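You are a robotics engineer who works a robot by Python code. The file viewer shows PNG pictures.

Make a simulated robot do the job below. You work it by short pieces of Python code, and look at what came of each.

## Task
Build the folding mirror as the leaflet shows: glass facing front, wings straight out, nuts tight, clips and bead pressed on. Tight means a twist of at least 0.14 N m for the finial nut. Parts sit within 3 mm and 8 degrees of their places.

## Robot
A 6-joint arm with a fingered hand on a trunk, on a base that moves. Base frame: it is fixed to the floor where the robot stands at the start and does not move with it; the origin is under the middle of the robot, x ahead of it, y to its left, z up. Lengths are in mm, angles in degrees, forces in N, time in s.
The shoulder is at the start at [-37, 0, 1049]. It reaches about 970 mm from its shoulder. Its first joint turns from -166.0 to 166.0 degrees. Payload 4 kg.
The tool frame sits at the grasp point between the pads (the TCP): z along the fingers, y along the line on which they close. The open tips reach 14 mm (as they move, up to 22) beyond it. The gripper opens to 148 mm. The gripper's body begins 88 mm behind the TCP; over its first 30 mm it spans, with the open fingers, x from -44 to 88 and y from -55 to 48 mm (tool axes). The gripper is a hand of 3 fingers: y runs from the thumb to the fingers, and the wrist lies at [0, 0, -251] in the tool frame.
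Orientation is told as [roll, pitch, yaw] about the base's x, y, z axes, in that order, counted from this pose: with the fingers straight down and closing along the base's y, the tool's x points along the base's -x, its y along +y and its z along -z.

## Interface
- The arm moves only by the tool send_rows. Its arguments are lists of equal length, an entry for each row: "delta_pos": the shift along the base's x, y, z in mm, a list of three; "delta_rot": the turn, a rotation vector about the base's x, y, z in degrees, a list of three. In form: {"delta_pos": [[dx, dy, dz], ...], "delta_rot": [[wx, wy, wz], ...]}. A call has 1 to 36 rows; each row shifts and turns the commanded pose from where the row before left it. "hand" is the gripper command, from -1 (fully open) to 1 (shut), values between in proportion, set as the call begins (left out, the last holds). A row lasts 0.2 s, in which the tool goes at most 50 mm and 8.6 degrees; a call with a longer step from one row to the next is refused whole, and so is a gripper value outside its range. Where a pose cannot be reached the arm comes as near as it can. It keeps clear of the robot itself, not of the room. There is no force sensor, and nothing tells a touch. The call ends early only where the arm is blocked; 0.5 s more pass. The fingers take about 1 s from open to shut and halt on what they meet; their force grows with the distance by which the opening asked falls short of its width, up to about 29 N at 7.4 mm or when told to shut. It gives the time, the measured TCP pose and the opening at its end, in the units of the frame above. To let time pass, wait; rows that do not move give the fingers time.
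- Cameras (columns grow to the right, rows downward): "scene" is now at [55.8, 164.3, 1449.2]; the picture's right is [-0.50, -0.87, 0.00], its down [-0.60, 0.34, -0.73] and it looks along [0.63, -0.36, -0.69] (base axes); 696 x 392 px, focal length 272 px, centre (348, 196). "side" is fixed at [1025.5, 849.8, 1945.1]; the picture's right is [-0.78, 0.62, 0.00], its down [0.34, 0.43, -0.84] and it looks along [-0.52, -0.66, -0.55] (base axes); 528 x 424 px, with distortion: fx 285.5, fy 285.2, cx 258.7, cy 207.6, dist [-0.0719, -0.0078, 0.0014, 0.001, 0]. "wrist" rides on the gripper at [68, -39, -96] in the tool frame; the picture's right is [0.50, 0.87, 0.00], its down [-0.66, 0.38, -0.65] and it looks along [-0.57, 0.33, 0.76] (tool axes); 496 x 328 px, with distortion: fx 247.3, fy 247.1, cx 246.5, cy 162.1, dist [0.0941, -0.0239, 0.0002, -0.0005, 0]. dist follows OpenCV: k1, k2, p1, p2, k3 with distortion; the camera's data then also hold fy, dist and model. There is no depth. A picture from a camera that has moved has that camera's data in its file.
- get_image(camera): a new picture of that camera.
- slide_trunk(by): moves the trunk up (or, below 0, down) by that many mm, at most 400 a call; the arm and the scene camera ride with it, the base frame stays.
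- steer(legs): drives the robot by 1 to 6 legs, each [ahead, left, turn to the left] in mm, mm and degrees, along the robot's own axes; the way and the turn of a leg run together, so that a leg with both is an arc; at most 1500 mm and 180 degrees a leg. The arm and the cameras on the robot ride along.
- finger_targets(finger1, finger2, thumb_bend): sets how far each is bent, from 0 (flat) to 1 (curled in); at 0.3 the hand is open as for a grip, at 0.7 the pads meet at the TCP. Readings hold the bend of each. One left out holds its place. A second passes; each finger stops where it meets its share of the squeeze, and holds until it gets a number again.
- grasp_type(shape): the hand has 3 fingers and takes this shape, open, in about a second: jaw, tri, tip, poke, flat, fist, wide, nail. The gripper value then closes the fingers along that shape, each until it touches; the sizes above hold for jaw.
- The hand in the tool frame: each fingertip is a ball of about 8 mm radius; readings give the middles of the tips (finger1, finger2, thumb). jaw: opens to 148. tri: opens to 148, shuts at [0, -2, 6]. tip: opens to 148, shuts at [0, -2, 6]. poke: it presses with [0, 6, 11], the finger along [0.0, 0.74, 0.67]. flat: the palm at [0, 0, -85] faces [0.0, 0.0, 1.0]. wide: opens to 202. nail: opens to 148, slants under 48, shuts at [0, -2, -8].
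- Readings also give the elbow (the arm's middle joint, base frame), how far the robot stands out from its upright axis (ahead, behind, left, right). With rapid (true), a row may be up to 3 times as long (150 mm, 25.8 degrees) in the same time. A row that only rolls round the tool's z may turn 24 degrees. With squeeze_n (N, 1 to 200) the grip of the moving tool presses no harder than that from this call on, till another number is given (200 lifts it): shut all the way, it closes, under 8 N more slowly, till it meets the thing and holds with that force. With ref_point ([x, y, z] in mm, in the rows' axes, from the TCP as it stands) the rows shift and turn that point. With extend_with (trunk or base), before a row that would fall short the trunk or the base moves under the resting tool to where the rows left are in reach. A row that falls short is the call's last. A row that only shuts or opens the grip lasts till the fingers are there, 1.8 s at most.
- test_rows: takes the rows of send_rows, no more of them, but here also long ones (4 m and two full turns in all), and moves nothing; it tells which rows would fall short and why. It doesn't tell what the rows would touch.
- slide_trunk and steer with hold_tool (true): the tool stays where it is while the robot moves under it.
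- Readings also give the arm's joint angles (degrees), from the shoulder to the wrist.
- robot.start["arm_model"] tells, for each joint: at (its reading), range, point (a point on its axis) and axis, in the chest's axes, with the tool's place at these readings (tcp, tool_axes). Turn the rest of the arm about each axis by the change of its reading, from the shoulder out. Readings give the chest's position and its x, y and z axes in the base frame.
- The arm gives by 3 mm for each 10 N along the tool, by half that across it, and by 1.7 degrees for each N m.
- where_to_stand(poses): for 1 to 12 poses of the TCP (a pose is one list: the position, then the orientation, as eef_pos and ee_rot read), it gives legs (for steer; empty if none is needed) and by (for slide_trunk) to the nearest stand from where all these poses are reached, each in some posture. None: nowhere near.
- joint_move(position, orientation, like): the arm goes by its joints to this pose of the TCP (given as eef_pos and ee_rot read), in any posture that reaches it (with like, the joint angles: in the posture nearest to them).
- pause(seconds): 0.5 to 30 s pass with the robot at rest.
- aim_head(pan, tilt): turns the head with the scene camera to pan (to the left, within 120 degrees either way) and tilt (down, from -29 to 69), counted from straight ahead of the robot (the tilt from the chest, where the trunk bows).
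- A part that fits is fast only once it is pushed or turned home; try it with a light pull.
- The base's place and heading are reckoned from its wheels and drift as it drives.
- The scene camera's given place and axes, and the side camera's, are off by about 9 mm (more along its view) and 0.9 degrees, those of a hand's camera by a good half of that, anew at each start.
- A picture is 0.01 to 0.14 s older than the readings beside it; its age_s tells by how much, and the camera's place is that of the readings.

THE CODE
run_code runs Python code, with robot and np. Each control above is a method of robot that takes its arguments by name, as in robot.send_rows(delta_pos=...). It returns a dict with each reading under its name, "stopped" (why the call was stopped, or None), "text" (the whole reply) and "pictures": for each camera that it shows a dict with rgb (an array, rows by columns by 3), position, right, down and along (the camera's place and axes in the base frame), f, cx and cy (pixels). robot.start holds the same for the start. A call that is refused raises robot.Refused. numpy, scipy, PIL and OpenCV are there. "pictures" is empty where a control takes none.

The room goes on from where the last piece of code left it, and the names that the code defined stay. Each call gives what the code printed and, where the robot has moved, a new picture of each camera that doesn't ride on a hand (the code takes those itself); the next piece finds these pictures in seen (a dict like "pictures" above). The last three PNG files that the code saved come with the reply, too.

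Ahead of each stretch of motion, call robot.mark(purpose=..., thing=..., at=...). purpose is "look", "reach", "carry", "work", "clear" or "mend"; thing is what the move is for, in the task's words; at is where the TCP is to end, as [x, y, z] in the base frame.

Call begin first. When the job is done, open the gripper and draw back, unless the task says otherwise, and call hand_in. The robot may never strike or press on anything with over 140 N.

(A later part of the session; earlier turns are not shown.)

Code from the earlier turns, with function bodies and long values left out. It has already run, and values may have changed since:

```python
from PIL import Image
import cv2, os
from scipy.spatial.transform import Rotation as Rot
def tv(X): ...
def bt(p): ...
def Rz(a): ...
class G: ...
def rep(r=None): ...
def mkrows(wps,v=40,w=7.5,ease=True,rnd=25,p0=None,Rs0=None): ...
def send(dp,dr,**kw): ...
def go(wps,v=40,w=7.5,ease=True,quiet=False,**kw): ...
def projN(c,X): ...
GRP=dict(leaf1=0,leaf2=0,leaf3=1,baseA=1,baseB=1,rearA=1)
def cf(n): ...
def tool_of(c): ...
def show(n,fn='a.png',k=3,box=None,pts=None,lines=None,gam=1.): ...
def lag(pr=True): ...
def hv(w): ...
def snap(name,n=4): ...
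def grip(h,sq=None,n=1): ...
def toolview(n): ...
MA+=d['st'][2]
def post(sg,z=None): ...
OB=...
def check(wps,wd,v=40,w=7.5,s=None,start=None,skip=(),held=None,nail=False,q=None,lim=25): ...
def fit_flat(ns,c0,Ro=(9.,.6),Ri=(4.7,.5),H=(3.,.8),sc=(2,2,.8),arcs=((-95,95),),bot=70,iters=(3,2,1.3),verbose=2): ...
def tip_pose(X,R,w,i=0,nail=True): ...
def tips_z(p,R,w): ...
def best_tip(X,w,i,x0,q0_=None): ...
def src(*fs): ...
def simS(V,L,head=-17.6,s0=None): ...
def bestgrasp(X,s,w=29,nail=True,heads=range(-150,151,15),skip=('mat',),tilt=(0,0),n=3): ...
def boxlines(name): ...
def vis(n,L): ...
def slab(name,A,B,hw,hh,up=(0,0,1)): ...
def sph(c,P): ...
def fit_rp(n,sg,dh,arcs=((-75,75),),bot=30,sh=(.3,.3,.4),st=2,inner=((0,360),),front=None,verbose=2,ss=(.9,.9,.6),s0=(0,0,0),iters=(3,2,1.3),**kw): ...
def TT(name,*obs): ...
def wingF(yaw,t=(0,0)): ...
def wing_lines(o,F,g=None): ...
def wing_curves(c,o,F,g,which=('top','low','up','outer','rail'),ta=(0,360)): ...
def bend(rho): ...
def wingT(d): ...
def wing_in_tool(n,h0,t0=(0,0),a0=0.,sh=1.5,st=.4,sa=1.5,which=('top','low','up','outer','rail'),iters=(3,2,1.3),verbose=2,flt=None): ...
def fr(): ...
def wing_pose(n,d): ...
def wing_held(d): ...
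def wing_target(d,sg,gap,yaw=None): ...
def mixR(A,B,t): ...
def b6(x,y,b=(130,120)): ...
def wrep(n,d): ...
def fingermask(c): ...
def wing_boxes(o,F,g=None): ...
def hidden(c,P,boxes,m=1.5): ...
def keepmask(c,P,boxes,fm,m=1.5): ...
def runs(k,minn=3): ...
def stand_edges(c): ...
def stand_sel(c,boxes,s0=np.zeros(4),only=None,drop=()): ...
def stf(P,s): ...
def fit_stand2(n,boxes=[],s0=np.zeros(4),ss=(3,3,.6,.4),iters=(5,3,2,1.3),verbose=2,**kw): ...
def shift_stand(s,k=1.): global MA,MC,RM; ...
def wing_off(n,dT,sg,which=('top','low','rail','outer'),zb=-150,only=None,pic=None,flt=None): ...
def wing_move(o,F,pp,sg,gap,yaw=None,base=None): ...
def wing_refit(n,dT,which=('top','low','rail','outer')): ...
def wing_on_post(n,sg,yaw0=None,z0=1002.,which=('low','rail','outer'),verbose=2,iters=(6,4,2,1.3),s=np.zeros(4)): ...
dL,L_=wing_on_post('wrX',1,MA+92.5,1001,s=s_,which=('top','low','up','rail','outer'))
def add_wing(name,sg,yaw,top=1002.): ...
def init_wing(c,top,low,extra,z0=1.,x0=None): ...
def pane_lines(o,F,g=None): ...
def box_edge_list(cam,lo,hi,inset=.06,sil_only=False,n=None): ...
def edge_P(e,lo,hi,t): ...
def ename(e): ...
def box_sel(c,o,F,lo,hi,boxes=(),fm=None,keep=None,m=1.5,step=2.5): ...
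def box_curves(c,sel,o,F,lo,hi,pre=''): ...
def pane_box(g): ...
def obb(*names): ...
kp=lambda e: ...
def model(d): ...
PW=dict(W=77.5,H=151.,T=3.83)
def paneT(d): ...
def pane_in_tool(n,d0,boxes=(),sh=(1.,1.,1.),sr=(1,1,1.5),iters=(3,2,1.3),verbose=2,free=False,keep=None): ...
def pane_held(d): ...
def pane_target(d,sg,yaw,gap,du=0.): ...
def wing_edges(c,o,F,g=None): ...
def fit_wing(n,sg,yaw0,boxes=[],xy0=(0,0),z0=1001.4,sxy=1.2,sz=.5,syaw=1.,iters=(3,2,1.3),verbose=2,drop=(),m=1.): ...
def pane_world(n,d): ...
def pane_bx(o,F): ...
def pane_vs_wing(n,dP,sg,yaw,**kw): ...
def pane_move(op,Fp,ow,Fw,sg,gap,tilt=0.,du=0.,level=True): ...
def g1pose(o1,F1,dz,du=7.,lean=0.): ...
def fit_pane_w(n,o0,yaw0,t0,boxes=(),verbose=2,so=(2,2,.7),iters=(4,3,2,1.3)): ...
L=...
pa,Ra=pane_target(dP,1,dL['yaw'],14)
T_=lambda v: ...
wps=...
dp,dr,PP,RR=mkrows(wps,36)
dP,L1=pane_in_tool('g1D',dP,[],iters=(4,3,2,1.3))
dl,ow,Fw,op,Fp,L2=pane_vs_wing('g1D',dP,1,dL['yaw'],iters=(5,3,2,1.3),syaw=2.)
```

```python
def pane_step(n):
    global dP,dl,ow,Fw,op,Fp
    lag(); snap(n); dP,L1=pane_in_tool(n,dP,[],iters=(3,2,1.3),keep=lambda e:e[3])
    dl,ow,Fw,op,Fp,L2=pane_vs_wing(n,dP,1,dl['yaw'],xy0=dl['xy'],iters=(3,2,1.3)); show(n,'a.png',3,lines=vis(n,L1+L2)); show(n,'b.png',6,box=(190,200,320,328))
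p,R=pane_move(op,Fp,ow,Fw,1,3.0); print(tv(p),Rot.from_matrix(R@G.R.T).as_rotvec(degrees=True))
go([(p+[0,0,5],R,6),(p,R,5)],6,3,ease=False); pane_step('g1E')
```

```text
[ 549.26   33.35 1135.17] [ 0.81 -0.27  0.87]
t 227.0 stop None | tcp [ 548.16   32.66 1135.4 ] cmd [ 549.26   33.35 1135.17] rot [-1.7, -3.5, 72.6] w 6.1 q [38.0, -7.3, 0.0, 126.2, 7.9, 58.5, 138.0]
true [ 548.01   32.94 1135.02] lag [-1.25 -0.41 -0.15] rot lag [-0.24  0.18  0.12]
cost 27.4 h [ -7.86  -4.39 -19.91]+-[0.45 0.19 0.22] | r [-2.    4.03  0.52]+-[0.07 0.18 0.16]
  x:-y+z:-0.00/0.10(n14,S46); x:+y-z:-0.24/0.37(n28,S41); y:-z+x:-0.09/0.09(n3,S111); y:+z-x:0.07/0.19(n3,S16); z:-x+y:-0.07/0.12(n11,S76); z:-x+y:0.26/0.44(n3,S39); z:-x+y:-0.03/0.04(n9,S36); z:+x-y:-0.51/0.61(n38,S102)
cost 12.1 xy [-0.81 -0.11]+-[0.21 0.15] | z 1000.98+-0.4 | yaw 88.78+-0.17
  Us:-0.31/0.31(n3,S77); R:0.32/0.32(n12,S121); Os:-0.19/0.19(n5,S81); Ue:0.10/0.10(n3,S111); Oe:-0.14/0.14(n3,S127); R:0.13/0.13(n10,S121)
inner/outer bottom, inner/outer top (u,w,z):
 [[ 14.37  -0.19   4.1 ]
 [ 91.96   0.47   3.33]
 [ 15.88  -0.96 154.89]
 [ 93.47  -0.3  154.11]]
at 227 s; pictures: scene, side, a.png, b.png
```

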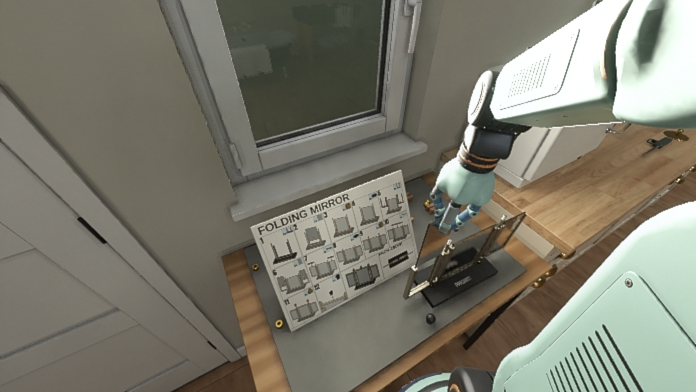

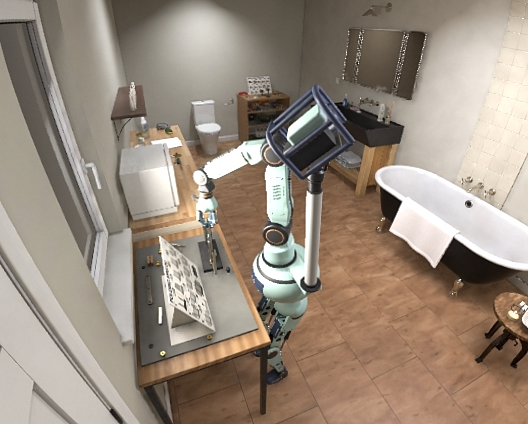

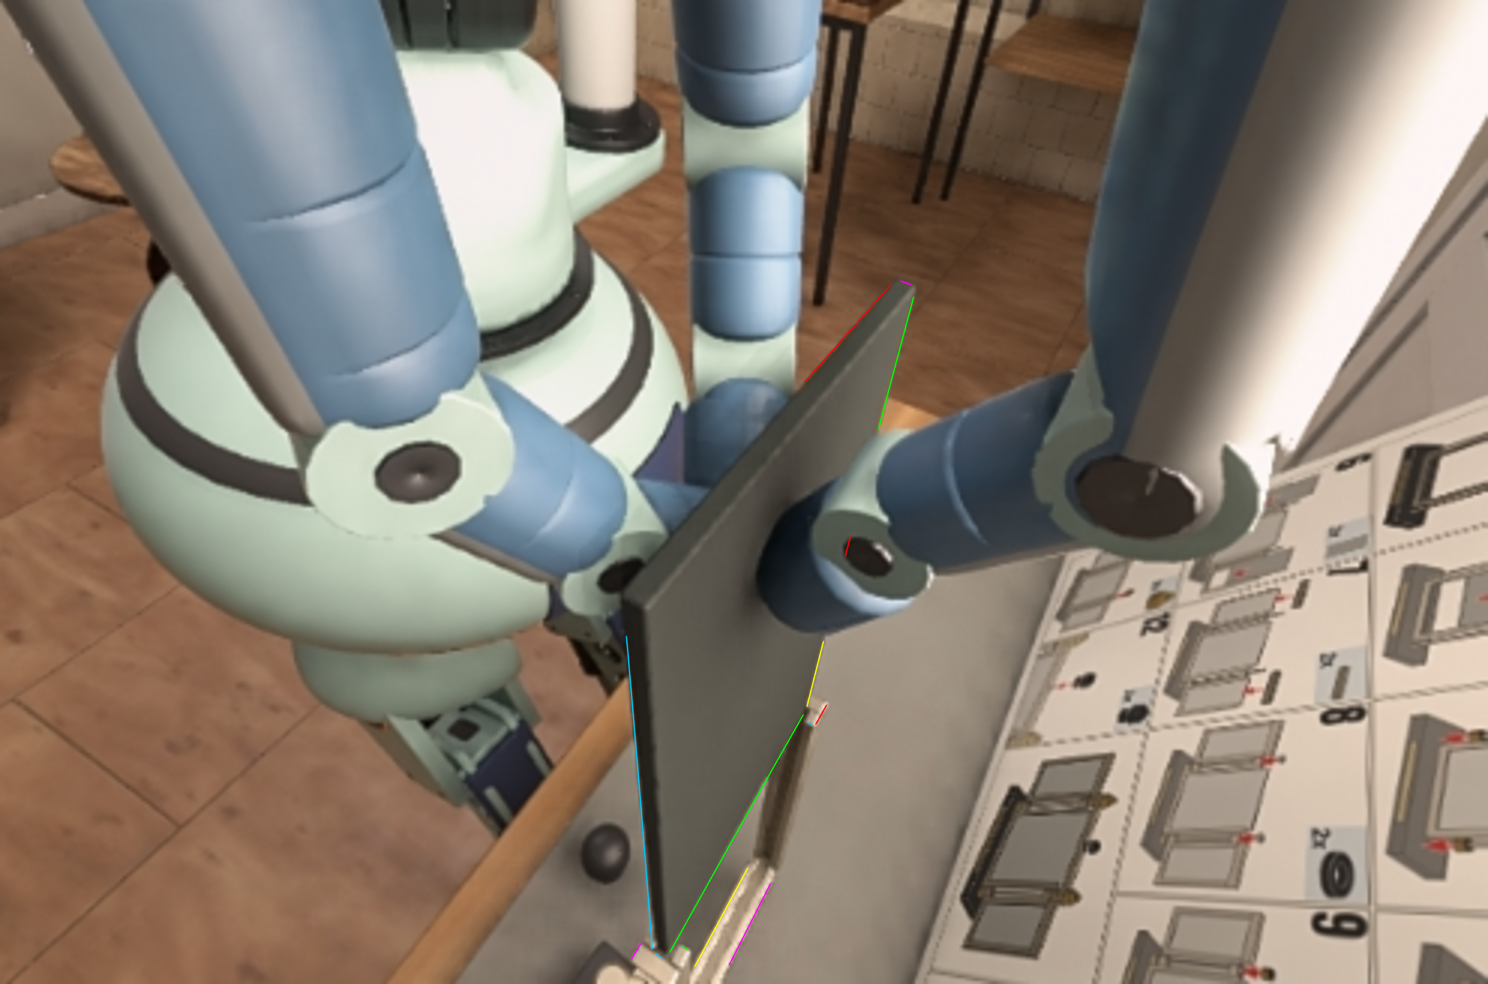

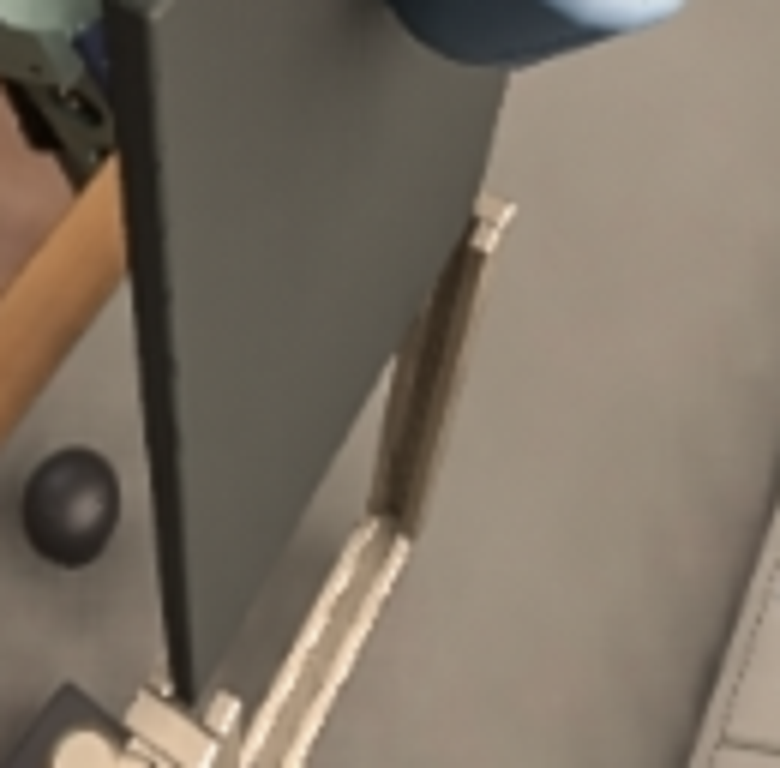

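```python
ims=[]
for n in ['g1C','g1D','g1E']:
    row=[]
    for box in [(200,190,230,220),(285,85,315,115),(207,298,237,328),(255,222,285,252)]:
        pT,RT=tool_of(n); o_,F_=pT+RT@dP['h'],RT@paneT(dP)
        show(n,'t.png',12,box=box,lines=pane_lines(o_,F_),gam=.7); row.append(np.array(Image.open('t.png')))
    ims.append(np.hstack(row))
Image.fromarray(np.vstack(ims)).save('a.png'); import os; os.remove('t.png')
```

```text
at 227 s; pictures: a.png
```

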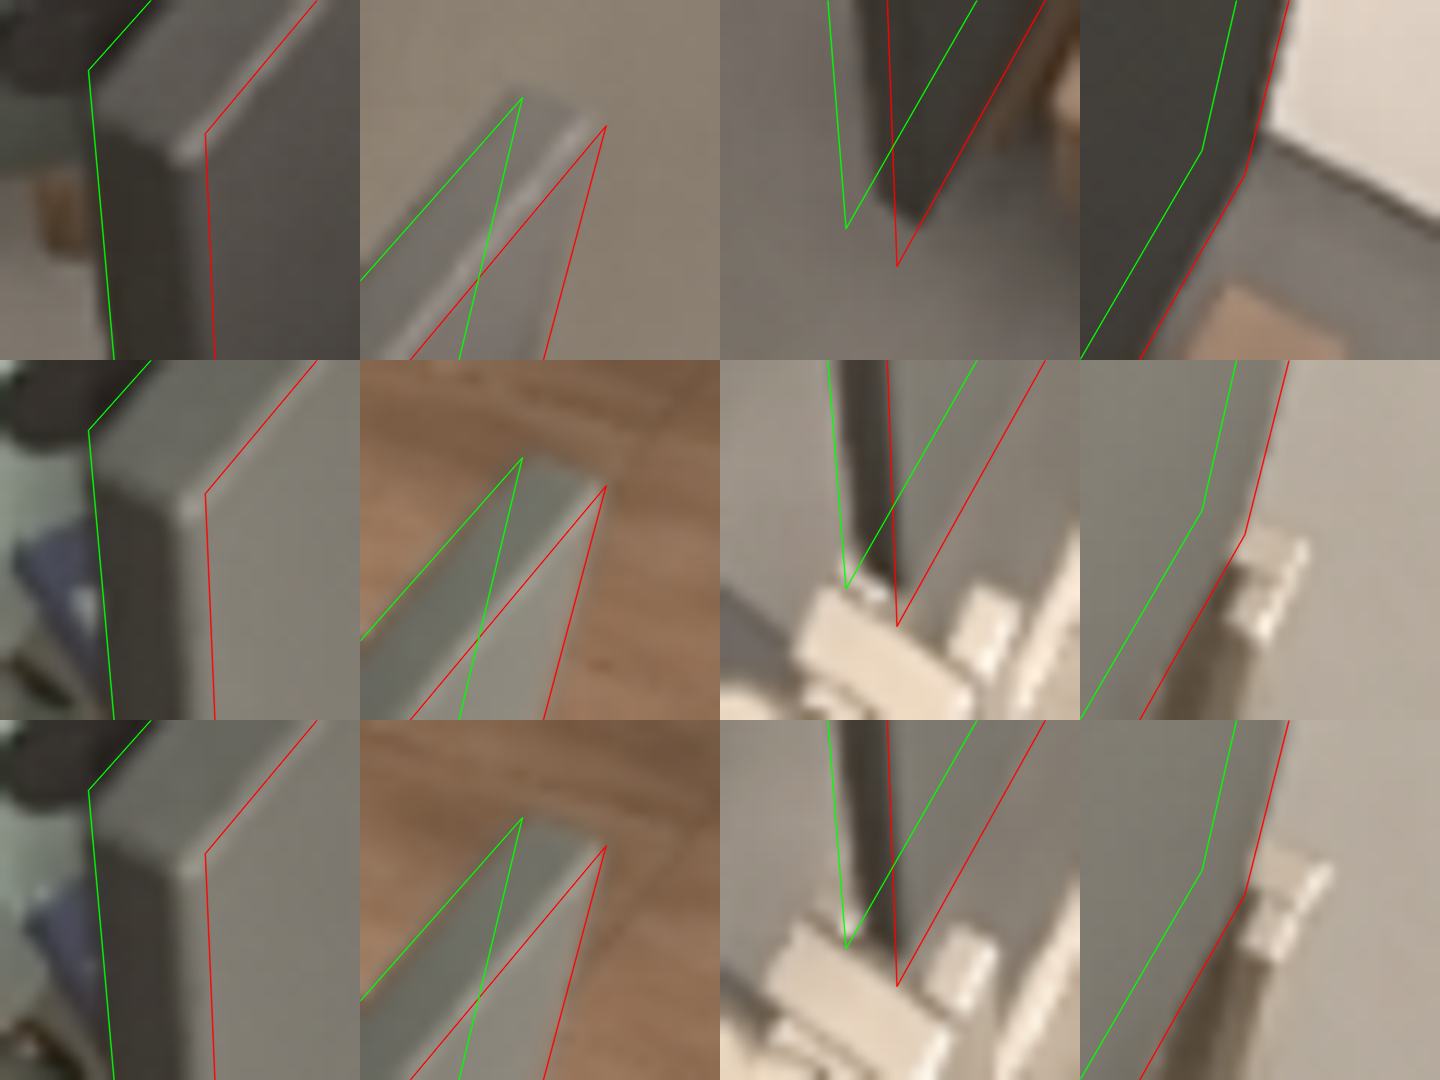

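```python
from scipy.optimize import least_squares
def uv_of(box,xy,k=12): return np.array([495,327])-((np.array(xy,float)+.5)/k-.5+np.array(box[:2]))
B=[(200,190),(285,85),(207,298),(255,222)]; W_,H_,Tt=PW['W'],PW['H'],PW['T']
picks=[((1,-1,0),uv_of(B[0],(85,97))),((1,1,0),uv_of(B[0],(190,150))),((-1,-1,0),uv_of(B[1],(177,86))),((-1,1,0),uv_of(B[1],(250,122))),((1,-1,1),uv_of(B[2],(135,201))),((1,1,1),uv_of(B[2],(180,233))),((-1,1,1),uv_of(B[3],(165,175)))]
c=toolview('g1D')
def res(x):
    d=dict(h=x[:3],r=x[3:6]); F=paneT(d)
    X=np.array([d['h']+F@[a*x[6]/2,b*Tt/2,-e*x[7]] for (a,b,e),_ in picks]); return np.r_[(projN(c,X)-np.array([u for _,u in picks])).ravel()/.4,(x[6]-77.5)/.3,(x[7]-151)/.7]
r_=least_squares(res,np.r_[dP['h'],dP['r'],77.5,151]); print(r_.x.round(2),(r_.fun*.4).round(2))
dPm=dict(h=r_.x[:3],r=r_.x[3:6])
sel=lambda e: e[3] and not (e[0]==1 and e[1]==-1)
for n in ['g1D','g1E']:
    d_,L1=pane_in_tool(n,dPm,[],sh=(.3,.5,.4),sr=(.3,.3,.4),iters=(1.5,1.3),keep=lambda e:e[3] and e[0]!=1)
    for dd in (dPm,d_): pane_vs_wing(n,dd,1,dl['yaw'],xy0=dl['xy'],verbose=0)
```

```text
[ -7.1   -4.76 -20.32  -2.29   3.22   0.91  77.2  152.06] [ 0.5   0.59 -0.46 -0.41  0.47 -0.5  -0.48  0.07  0.28 -0.02 -0.15 -0.49 -0.25  0.96 -0.4   0.61]
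cost 15.7 h [ -7.09  -4.62 -20.12]+-[0.22 0.14 0.26] | r [-2.24  3.17  0.51]+-[0.06 0.15 0.12]
  x:-y+z:0.03/0.06(n14,S50); x:+y-z:0.04/0.09(n28,S39); z:-x+y:0.02/0.08(n11,S72); z:-x+y:1.00/1.00(n2,S55); z:-x+y:-0.02/0.03(n9,S27); z:+x-y:-0.05/0.12(n38,S101)
inner/outer bottom, inner/outer top (u,w,z):
 [[ 14.45   1.43  14.47]
 [ 92.04   0.12  13.83]
 [ 15.68   0.72 165.25]
 [ 93.27  -0.59 164.61]]
inner/outer bottom, inner/outer top (u,w,z):
 [[ 14.55   1.13  14.23]
 [ 92.14   0.36  13.65]
 [ 15.67   0.59 165.02]
 [ 93.26  -0.18 164.44]]
cost 17.6 h [ -7.09  -4.6  -20.1 ]+-[0.23 0.14 0.26] | r [-2.17  3.18  0.5 ]+-[0.06 0.15 0.12]
  x:-y+z:0.02/0.05(n14,S46); x:+y-z:0.06/0.13(n27,S39); z:-x+y:0.00/0.09(n11,S76); z:-x+y:1.07/1.07(n2,S53); z:-x+y:0.02/0.07(n9,S31); z:+x-y:-0.06/0.12(n36,S100)
inner/outer bottom, inner/outer top (u,w,z):
 [[ 15.76   0.59   3.88]
 [ 93.36   0.68   4.2 ]
 [ 15.15  -1.02 154.66]
 [ 92.75  -0.92 154.98]]
inner/outer bottom, inner/outer top (u,w,z):
 [[ 15.86   0.11   3.63]
 [ 93.45   0.76   4.  ]
 [ 15.15  -1.14 154.42]
 [ 92.74  -0.49 154.79]]
at 227 s; pictures: none, as the robot has not moved
```

```python
dP=d_
def pane_step(n):
    global dP,dl,ow,Fw,op,Fp
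    lag(); snap(n); dP,L1=pane_in_tool(n,dP,wing_boxes(ow,Fw),sh=(.3,.5,.6),sr=(.4,.4,.4),iters=(2,1.5,1.3),keep=lambda e:e[3] and e[0]!=1)
    dl,ow,Fw,op,Fp,L2=pane_vs_wing(n,dP,1,dl['yaw'],xy0=dl['xy'],iters=(3,2,1.3)); show(n,'a.png',2,lines=vis(n,L1+L2)); show(n,'b.png',6,box=(190,200,320,328))
go([(G.p+Fw@[.25,-.7,-2],None,3)],3,3,ease=False); pane_step('g1F')
```

```text
t 227.4 stop None | tcp [ 548.74   33.46 1133.8 ] cmd [ 549.96   33.59 1133.17] rot [-1.7, -3.5, 72.6] w 6.1 q [38.0, -7.1, 0.0, 126.2, 7.9, 58.3, 138.0]
true [ 548.82   33.17 1133.69] lag [-1.15 -0.42  0.52] rot lag [-0.21  0.19  0.07]
cost 17.8 h [ -7.13  -4.55 -20.  ]+-[0.23 0.16 0.3 ] | r [-2.11  3.25  0.48]+-[0.07 0.15 0.12]
  x:-y+z:0.02/0.07(n14,S45); x:+y-z:-0.00/0.19(n30,S41); z:-x+y:-0.07/0.08(n11,S81); z:-x+y:1.11/1.11(n2,S53); z:-x+y:-0.04/0.11(n9,S34); z:+x-y:-0.02/0.12(n39,S100)
cost 16.6 xy [-0.6   0.69]+-[0.14 0.14] | z 1000.9+-0.4 | yaw 88.87+-0.13
  Us:0.09/0.37(n4,S42); R:0.39/0.40(n12,S117); Us:-0.26/0.26(n3,S92); Os:-0.17/0.17(n5,S76); Oe:-0.20/0.20(n3,S111); R:0.18/0.18(n10,S122); Uw:-0.15/0.15(n3,S135)
inner/outer bottom, inner/outer top (u,w,z):
 [[ 15.2   -0.58   2.36]
 [ 92.79  -0.05   2.68]
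 [ 14.58  -1.7  153.15]
 [ 92.18  -1.17 153.47]]
at 227 s; pictures: scene, side, a.png, b.png
```

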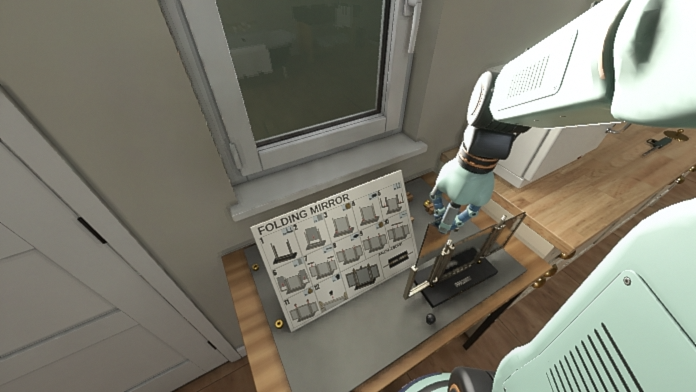

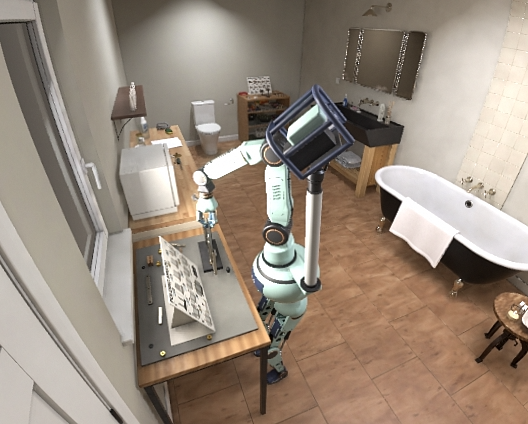

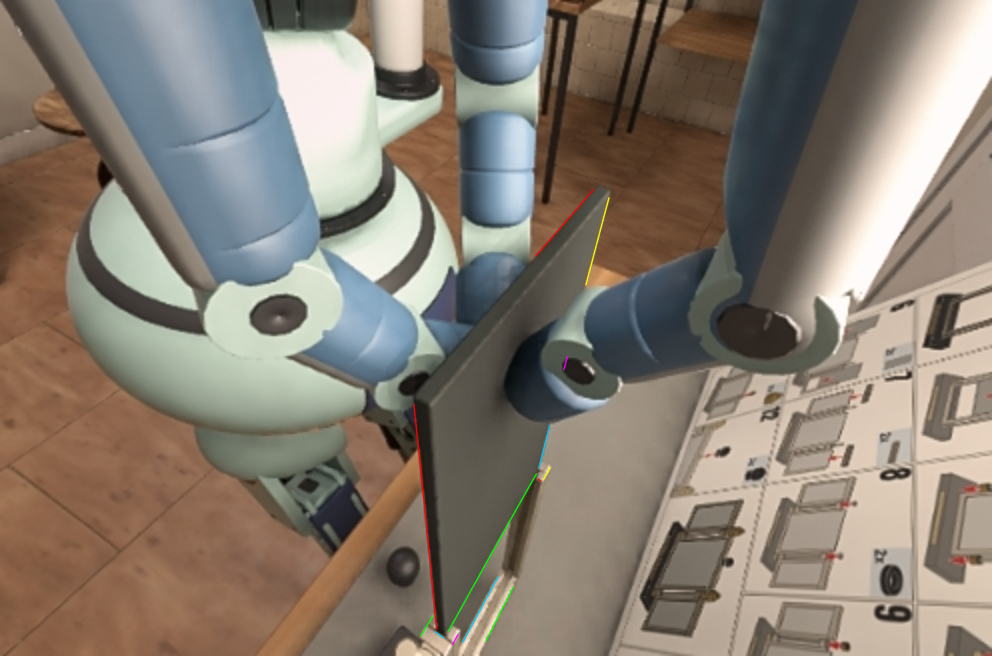

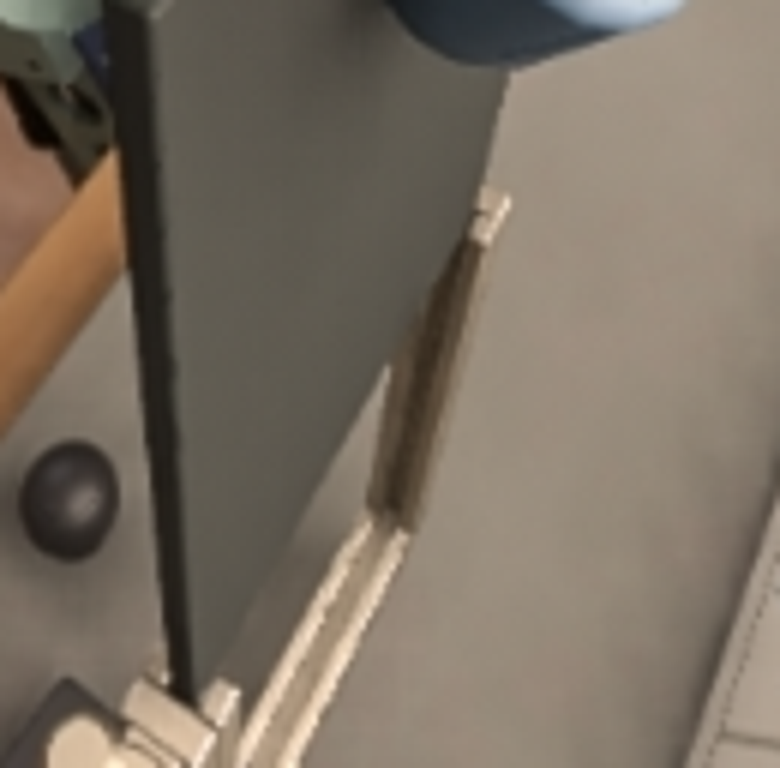

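```python
send([Fw@[1.0,.25,-.4],[0,0,-1],[0,0,-2.5],[0,0,-3]],[[0,0,0]]*4); rep(); pane_step('g1G')
```

```text
t 228.5 stop None | tcp [ 548.12   35.15 1127.5 ] cmd [ 549.73   34.59 1126.27] rot [-1.7, -3.5, 72.6] w 6.1 q [37.7, -6.7, 0.0, 127.0, 8.0, 57.0, 138.1]
true [ 548.74   34.66 1127.44] lag [-1.    0.07  1.16] rot lag [-0.2   0.17  0.07]
cost 14.5 h [ -7.18  -4.53 -19.93]+-[0.23 0.16 0.3 ] | r [-2.15  3.27  0.49]+-[0.06 0.16 0.12]
  x:-y+z:-0.02/0.05(n14,S44); x:+y-z:-0.04/0.13(n24,S36); z:-x+y:-0.06/0.09(n10,S83); z:-x+y:1.03/1.03(n2,S54); z:-x+y:-0.08/0.12(n9,S32); z:+x-y:-0.02/0.11(n37,S99)
cost 19.0 xy [-0.9   1.08]+-[0.14 0.11] | z 1001.15+-0.38 | yaw 88.91+-0.14
  Us:0.15/0.20(n4,S62); R:0.35/0.35(n12,S122); Us:-0.19/0.19(n3,S111); Os:-0.32/0.33(n5,S82); Ue:0.07/0.07(n3,S107); Oe:-0.13/0.13(n3,S121); R:0.09/0.09(n10,S127); Uw:0.05/0.08(n3,S161)
inner/outer bottom, inner/outer top (u,w,z):
 [[ 16.29  -0.7   -4.2 ]
 [ 93.89  -0.23  -3.9 ]
 [ 15.72  -1.85 146.59]
 [ 93.32  -1.38 146.89]]
at 229 s; pictures: scene, side, a.png, b.png
```

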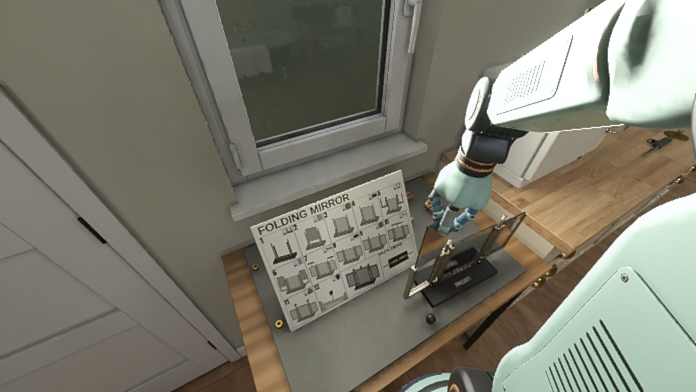

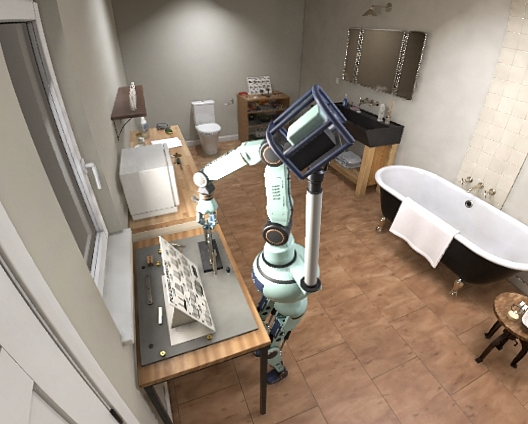

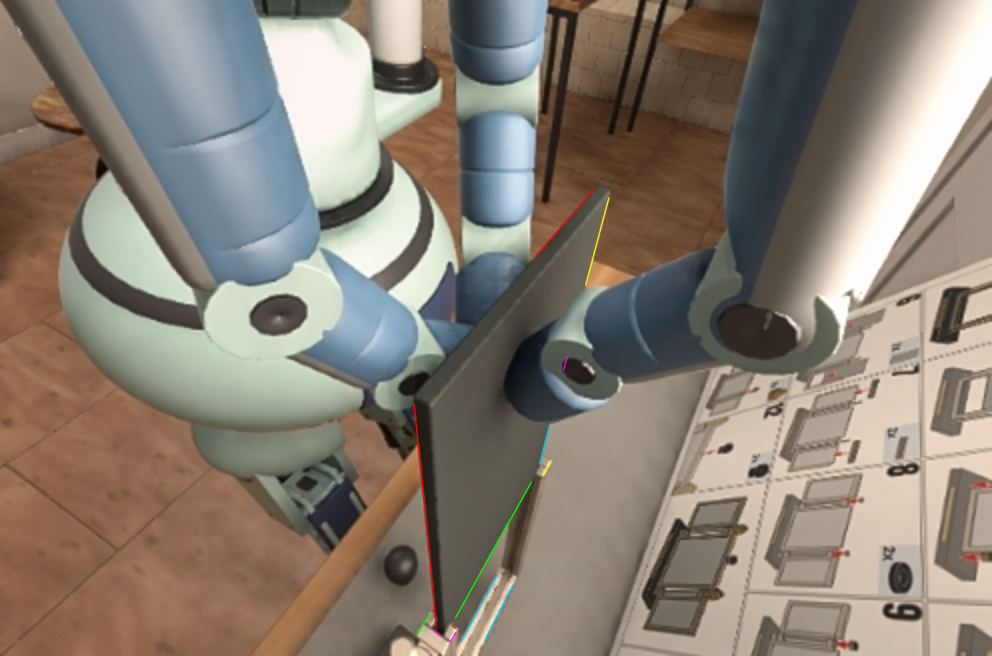

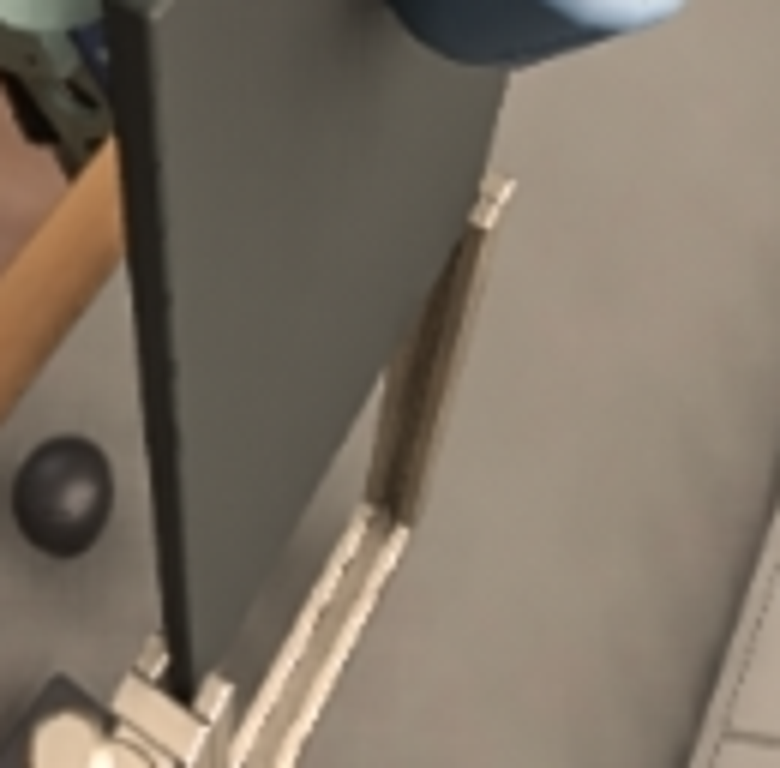

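```python
p1,R1=pane_move(op,Fp,ow,Fw,1,-25); p2,R2=pane_move(op,Fp,ow,Fw,1,-85)
piv=ow.copy(); Q=Rz(MA+90-dl['yaw']-0.3); p3,R3=pane_move(op,Fp,ow,Fw,1,-137); p3=piv+Q@(p3-piv); R3=Q@R3
print(tv(p1),tv(p3)); check([(p1,R1),(p2,R2),(p3,R3)],4,skip=('wL',))
go([(p1,R1,7),(p2,R2,12),(p3,R3,9)],10,3); dl['yaw']=MA+90.3; Fw=wingF(dl['yaw']); pane_step('g1H'); print(dl['yaw']-MA-90)
```

```text
[ 548.25   34.89 1105.33] [551.25  34.9  993.33]
   post1:11.0 finger@[551.0, 35.0, 993.0]; mirror:22.2 finger@[551.0, 35.0, 993.0]
   q end [ 36.   8.   0. 137.  13.  31. 136.]
t 232.0 stop None | tcp [548.33  33.13 994.5 ] cmd [551.25  34.9  993.33] rot [-2.3, -3.6, 68.8] w 6.1 q [36.7, 8.2, 0.0, 137.2, 13.7, 31.6, 135.7]
true [549.73  33.88 994.14] lag [-1.51 -1.03  0.81] rot lag [ 0.16 -0.02  0.13]
cost 5.2 h [ -7.28  -4.59 -19.78]+-[0.2  0.15 0.32] | r [-2.24  3.66  0.72]+-[0.38 0.29 0.13]
  x:-y+z:0.08/0.09(n15,S105); x:-y+z:-0.09/0.30(n3,S40); z:-x+y:0.06/0.06(n3,S74); z:+x-y:-0.00/0.10(n3,S45)
cost 15.4 xy [-0.77  0.72]+-[0.13 0.1 ] | z 1001.44+-0.35 | yaw 85.86+-0.07
  Us:0.21/0.56(n3,S25); Us:-0.15/0.18(n4,S134); Os:0.00/0.04(n4,S87); R:-0.01/0.11(n16,S122); To:0.06/0.37(n16,S123)
inner/outer bottom, inner/outer top (u,w,z):
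 [[  15.16    0.37 -137.72]
 [  92.75   -0.5  -137.74]
 [  15.2     0.55   13.07]
 [  92.79   -0.31   13.05]]
0.16229317674057597
at 232 s; pictures: scene, side, a.png, b.png
```

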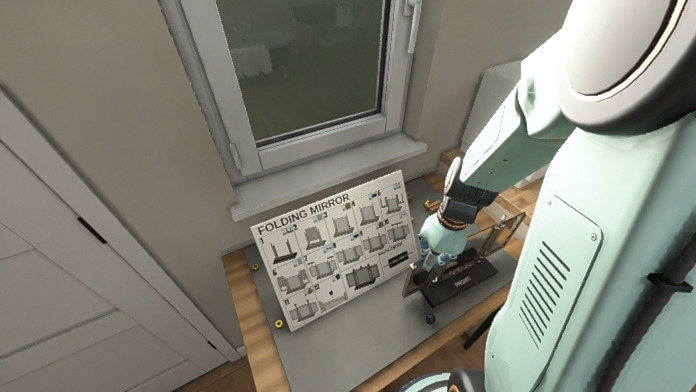

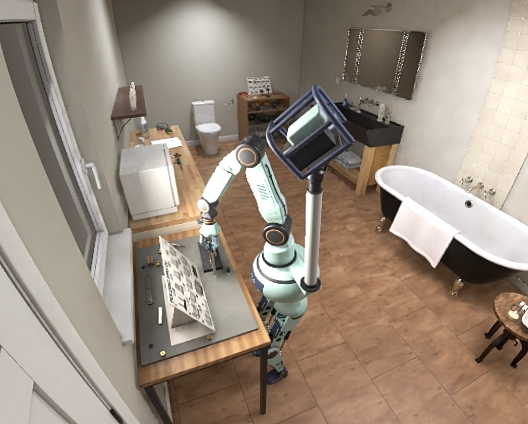

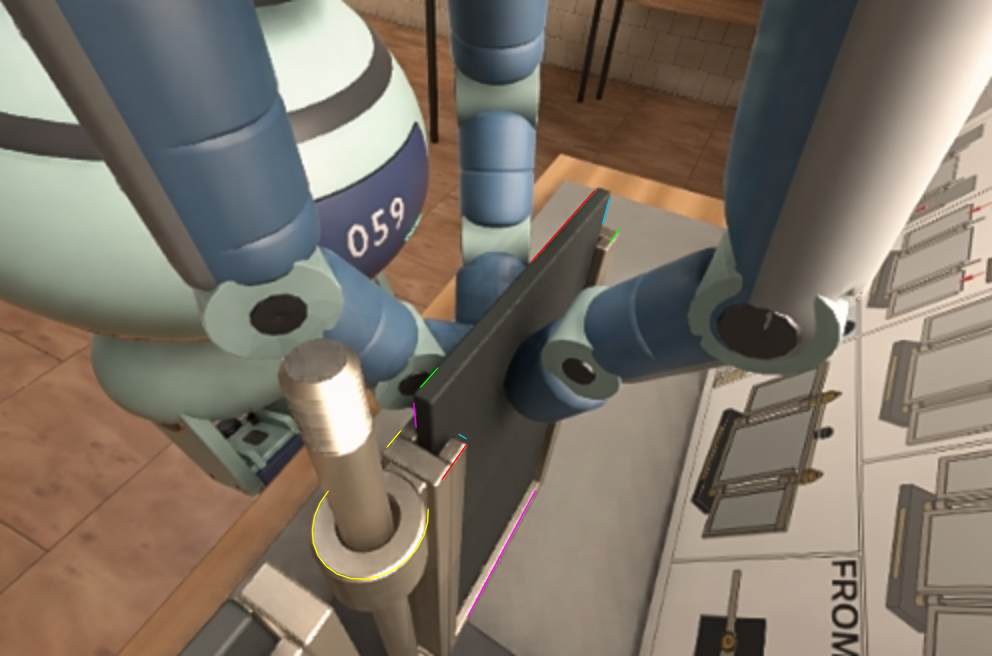

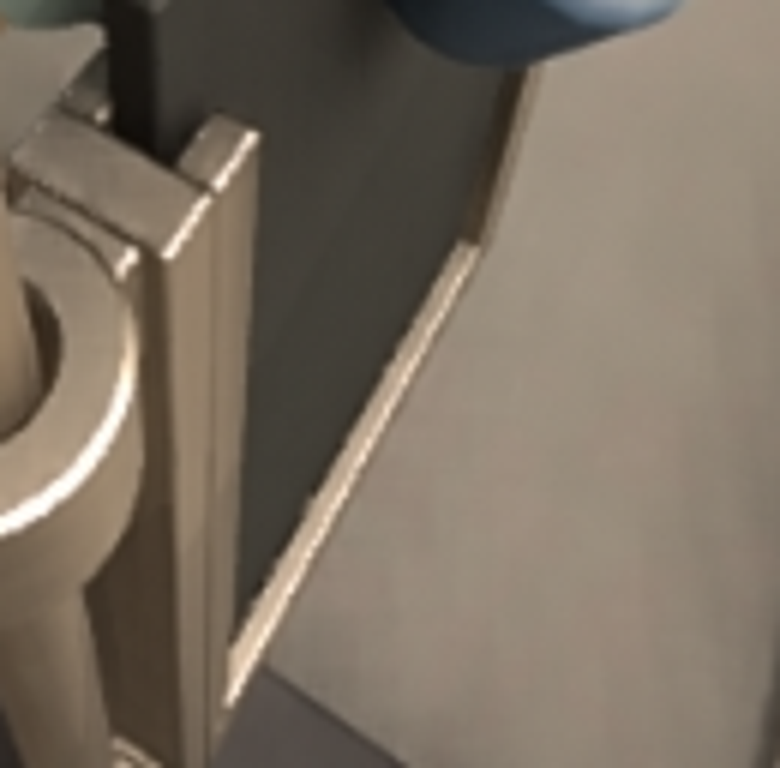

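```python
send([[0,0,-3],[0,0,-2.5]],[[0,0,0]]*2); rep(); lag()
robot.mark(purpose='clear',thing='wing glass',at=(G.p+[0,0,60]).round(0).tolist())
send([[0,0,1.5],[0,0,0],[0,0,0]],[[0,0,0]]*3,hand=hv(28)); rep(); dP['h']=dP['h']+[0,0,0]; pane_step('g1I'); print(dl['yaw']-MA-90, G.s['fingertips'])
```

```text
t 232.9 stop None | tcp [550.37  35.64 989.4 ] cmd [551.25  34.9  987.83] rot [-2.4, -3.6, 68.8] w 6.2 q [36.6, 8.8, 0.0, 137.5, 14.0, 30.6, 135.4]
true [550.51  35.12 989.76] lag [-0.74  0.22  1.93] rot lag [ 0.08 -0.12  0.06]
t 233.9 stop None | tcp [550.28  35.61 989.3 ] cmd [551.25  34.9  989.33] rot [-2.4, -3.6, 68.8] w 28.3 q [36.7, 8.8, 0.0, 137.5, 14.0, 30.7, 135.3]
true [550.4   35.11 989.67] lag [-0.84  0.2   0.34] rot lag [ 0.1  -0.11  0.06]
cost 0.3 h [ -7.28  -4.63 -19.75]+-[0.3  0.27 0.51] | r [-2.24  3.62  0.65]+-[0.4  0.36 0.2 ]
  x:-y+z:0.01/0.05(n13,S112); x:-y+z:-0.02/0.04(n5,S106)
cost 24.1 xy [0.01 0.9 ]+-[0.09 0.11] | z 1000.45+-0.24 | yaw 85.94+-0.07
  Us:0.16/0.17(n4,S142); Os:0.20/0.20(n5,S90); Ue:-0.12/0.15(n3,S67); R:-0.38/0.38(n16,S124); Uw:0.17/0.17(n3,S133); To:0.33/0.42(n16,S57)
inner/outer bottom, inner/outer top (u,w,z):
 [[  16.21    0.26 -141.21]
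 [  93.81   -0.71 -141.26]
 [  16.31    0.71    9.58]
 [  93.91   -0.26    9.53]]
0.24811123097744314 [[17.4, 9.9, 6.4], [-16.7, 10.3, 5.9], [0.3, -23.3, 6.1]]
at 234 s; pictures: scene, side, a.png, b.png
```

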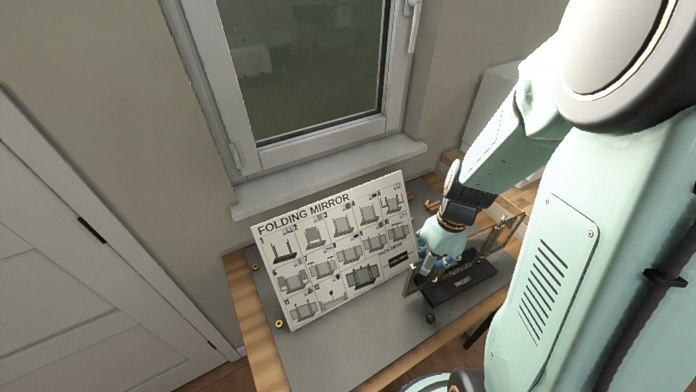

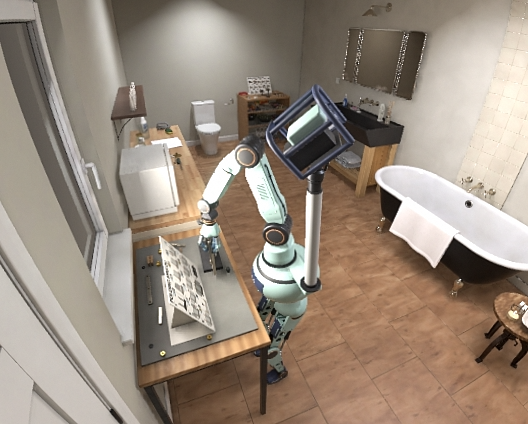

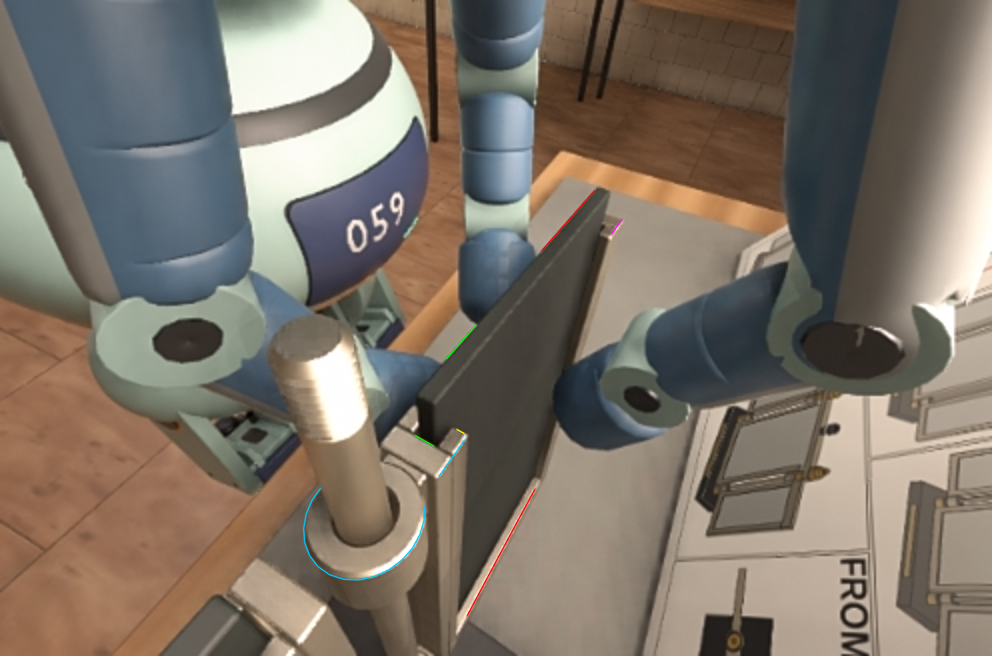

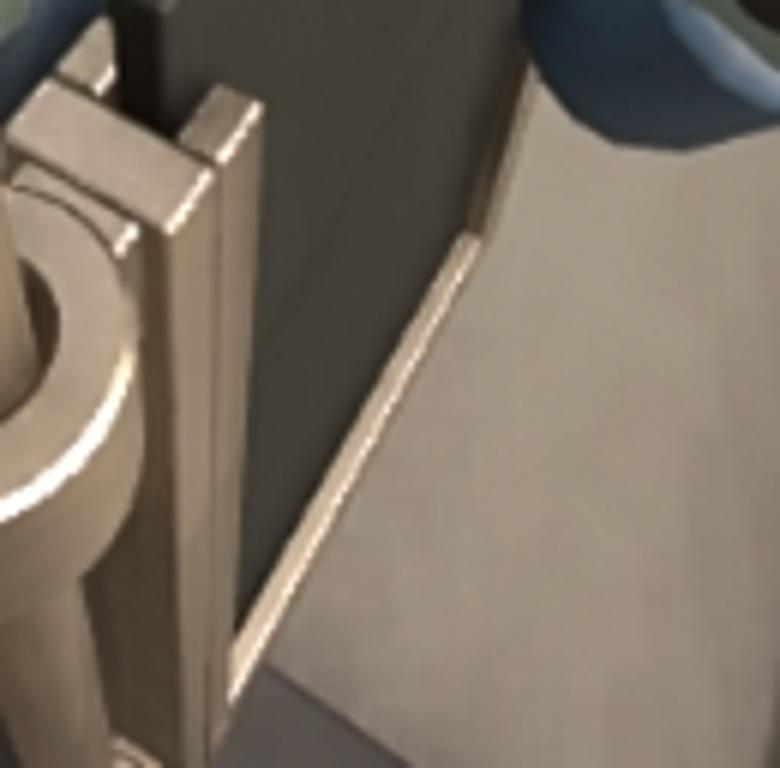

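```python
add_wing('wL',1,dl['yaw'],1011.)
import os; print(os.getcwd()); print(sorted(f for f in os.listdir('.') if f.endswith('.png')))
print(list(G.pics))
# which stored wrist pictures see the clips / leaflet cell 7 best
def best_views(X,n=6):
    out=[]
    for k,c0 in G.pics.items():
        try: c=cf(k)
        except Exception as e: continue
        if c['rgb'].shape[1]!=496: continue
        d=X-c['position']; z=d@c['along']
        if z<20: continue
        if abs(d@c['right'])<.95*z and abs(d@c['down'])<.62*z:
            uv=projN(c,X[None])[0]; fm=fingermask(c)
            if not fm[int(np.clip(uv[1],0,327)),int(np.clip(uv[0],0,495))]: out.append((round(np.linalg.norm(d)),k,GRP.get(k)))
    return sorted(out)[:n]
print(best_views(bt((700,-256,820)),10)); print(best_views(bt((851,210,820)),10))
```

```text
/workdir/runs/start0
['a.png', 'b.png', 'c.png']
['leaf1', 'leaf2', 'leaf3', 'baseA', 'sceneA', 'baseB', 'rearA', 'gcA', 'gcB', 'gcC', 'gcD', 'gcE', 'gcF', 'gcG', 'gcH', 'gcI', 'gcJ', 'gcK', 'spA', 'spB', 'spC', 'spD', 'spE', 'spF', 'spG', 'spH', 'spI', 'spJ', 's4A', 's4B', 's4C', 's4D', 's4E', 's4F', 's4G', 's4H', 's4I', 's4J', 's4K', 's4L', 's4M', 's4N', 's4O', 'w1A', 'w1B', 'w1C', 'w1D', 'w1E', 'w1F', 'w1G', 'w1H', 'w1I', 'w1J', 'w1K', 'w1L', 'w1M', 'w1N', 'w1O', 'w1P', 'w3A', 'w3B', 'w3C', 'w3D', 'w3E', 'w3F', 'w3G', 'w3H', 'w3I', 'w3J', 'wrA', 'wrB', 'wrC', 'wrD', 'wrE', 'wrF', 'wrG', 'wrH', 'wrI', 'wrJ', 'wrK', 'wrL', 'wrM', 'wrN', 'wrO', 'wrP', 'wrQ', 'wrR', 'wrS', 'wrT', 'wrU', 'wrV', 'wrW', 'wrX', 'wlA', 'wlB', 'wlC', 'wlD', 'wlE', 'wlF', 'wlG', 'wlH', 'wlI', 'wlJ', 'wlK', 'wlL', 'wlM', 'wlN', 'g2A', 'g2B', 'g2C', 'g2D', 'g2E', 'g2F', 'g2G', 'g2H', 'g2I', 'g2J', 'g2K', 'g1A', 'g1B', 'g1C', 'g1D', 'g1E', 'g1F', 'g1G', 'g1H', 'g1I']
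[(249, 'g2B', 3), (280, 'g2C', 3), (304, 'g2A', 3), (312, 'gcC', 1), (312, 'gcD', 1), (351, 'gcB', 1), (387, 'gcJ', 1), (387, 'gcK', 1), (391, 'gcA', 1), (395, 'spJ', 1)]
[(148, 'w3D', 2), (149, 'w3E', 2), (151, 'w3C', 2), (365, 'wlC', 3), (366, 'wlD', 3), (388, 'wlE', 3), (394, 'wlA', 3), (418, 'leaf1', 0), (424, 'leaf2', 0), (455, 'w3A', 2)]
at 234 s; pictures: none, as the robot has not moved
```

```python
def crop_at(n,X,r=45,k=6,gam=.8,lines=None):
    uv=np.array([495,327])-projN(cf(n),np.atleast_2d(X))[0]; x,y=uv.round().astype(int); show(n,'t.png',k,box=(x-r,y-r,x+r,y+r),gam=gam,lines=lines); im=np.array(Image.open('t.png')); os.remove('t.png'); return im
Image.fromarray(np.vstack([np.hstack([crop_at(n,bt((700,-256,820)),50,5) for n in['g2B','g2A','gcC']]),np.hstack([crop_at(n,bt((851,210,820)),83,3)[:498,:498].repeat(1,0) if False else cv2.resize(crop_at(n,bt((851,210,820)),83,3),(500,500)) for n in['w3D','w3C','wlC']])])).save('a.png')
# leaflet rectification
def leafP(Lc,zc): return bt((627.9+0.0158*Lc+0.568*(zc-815),Lc,zc))
def rectify(n,L0,L1,z0,z1,s=4):
    c=cf(n); Ls=np.arange(L0,L1,-1/s); zs=np.arange(z1,z0,-1/s/1.15); LL,ZZ=np.meshgrid(Ls,zs)
    o=leafP(0,815); eL=leafP(1,815)-o; ez=leafP(0,816)-o
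    X=o+LL.reshape(-1,1)*eL+(ZZ.reshape(-1,1)-815)*ez; uv=projN(c,X).astype(np.float32).reshape(*LL.shape,2)
    return cv2.remap(np.clip(np.asarray(c['rgb'],np.float32),0,255),uv[...,0],uv[...,1],cv2.INTER_CUBIC).clip(0,255).astype(np.uint8)
print(best_views(leafP(250,940),6),best_views(leafP(60,860),6))
Image.fromarray(rectify('leaf2',375,-46,815,1081,4)).save('b.png')
```

```text
[(226, 'leaf1', 0), (245, 'wlC', 3), (246, 'wlD', 3), (251, 'leaf2', 0), (256, 'wlB', 3), (268, 'wlE', 3)] [(249, 'g1I', 3), (254, 'g1H', 3), (269, 'leaf2', 0), (331, 'g1B', 3), (334, 'wrW', 3), (334, 'wrX', 3)]
at 234 s; pictures: a.png, b.png
```

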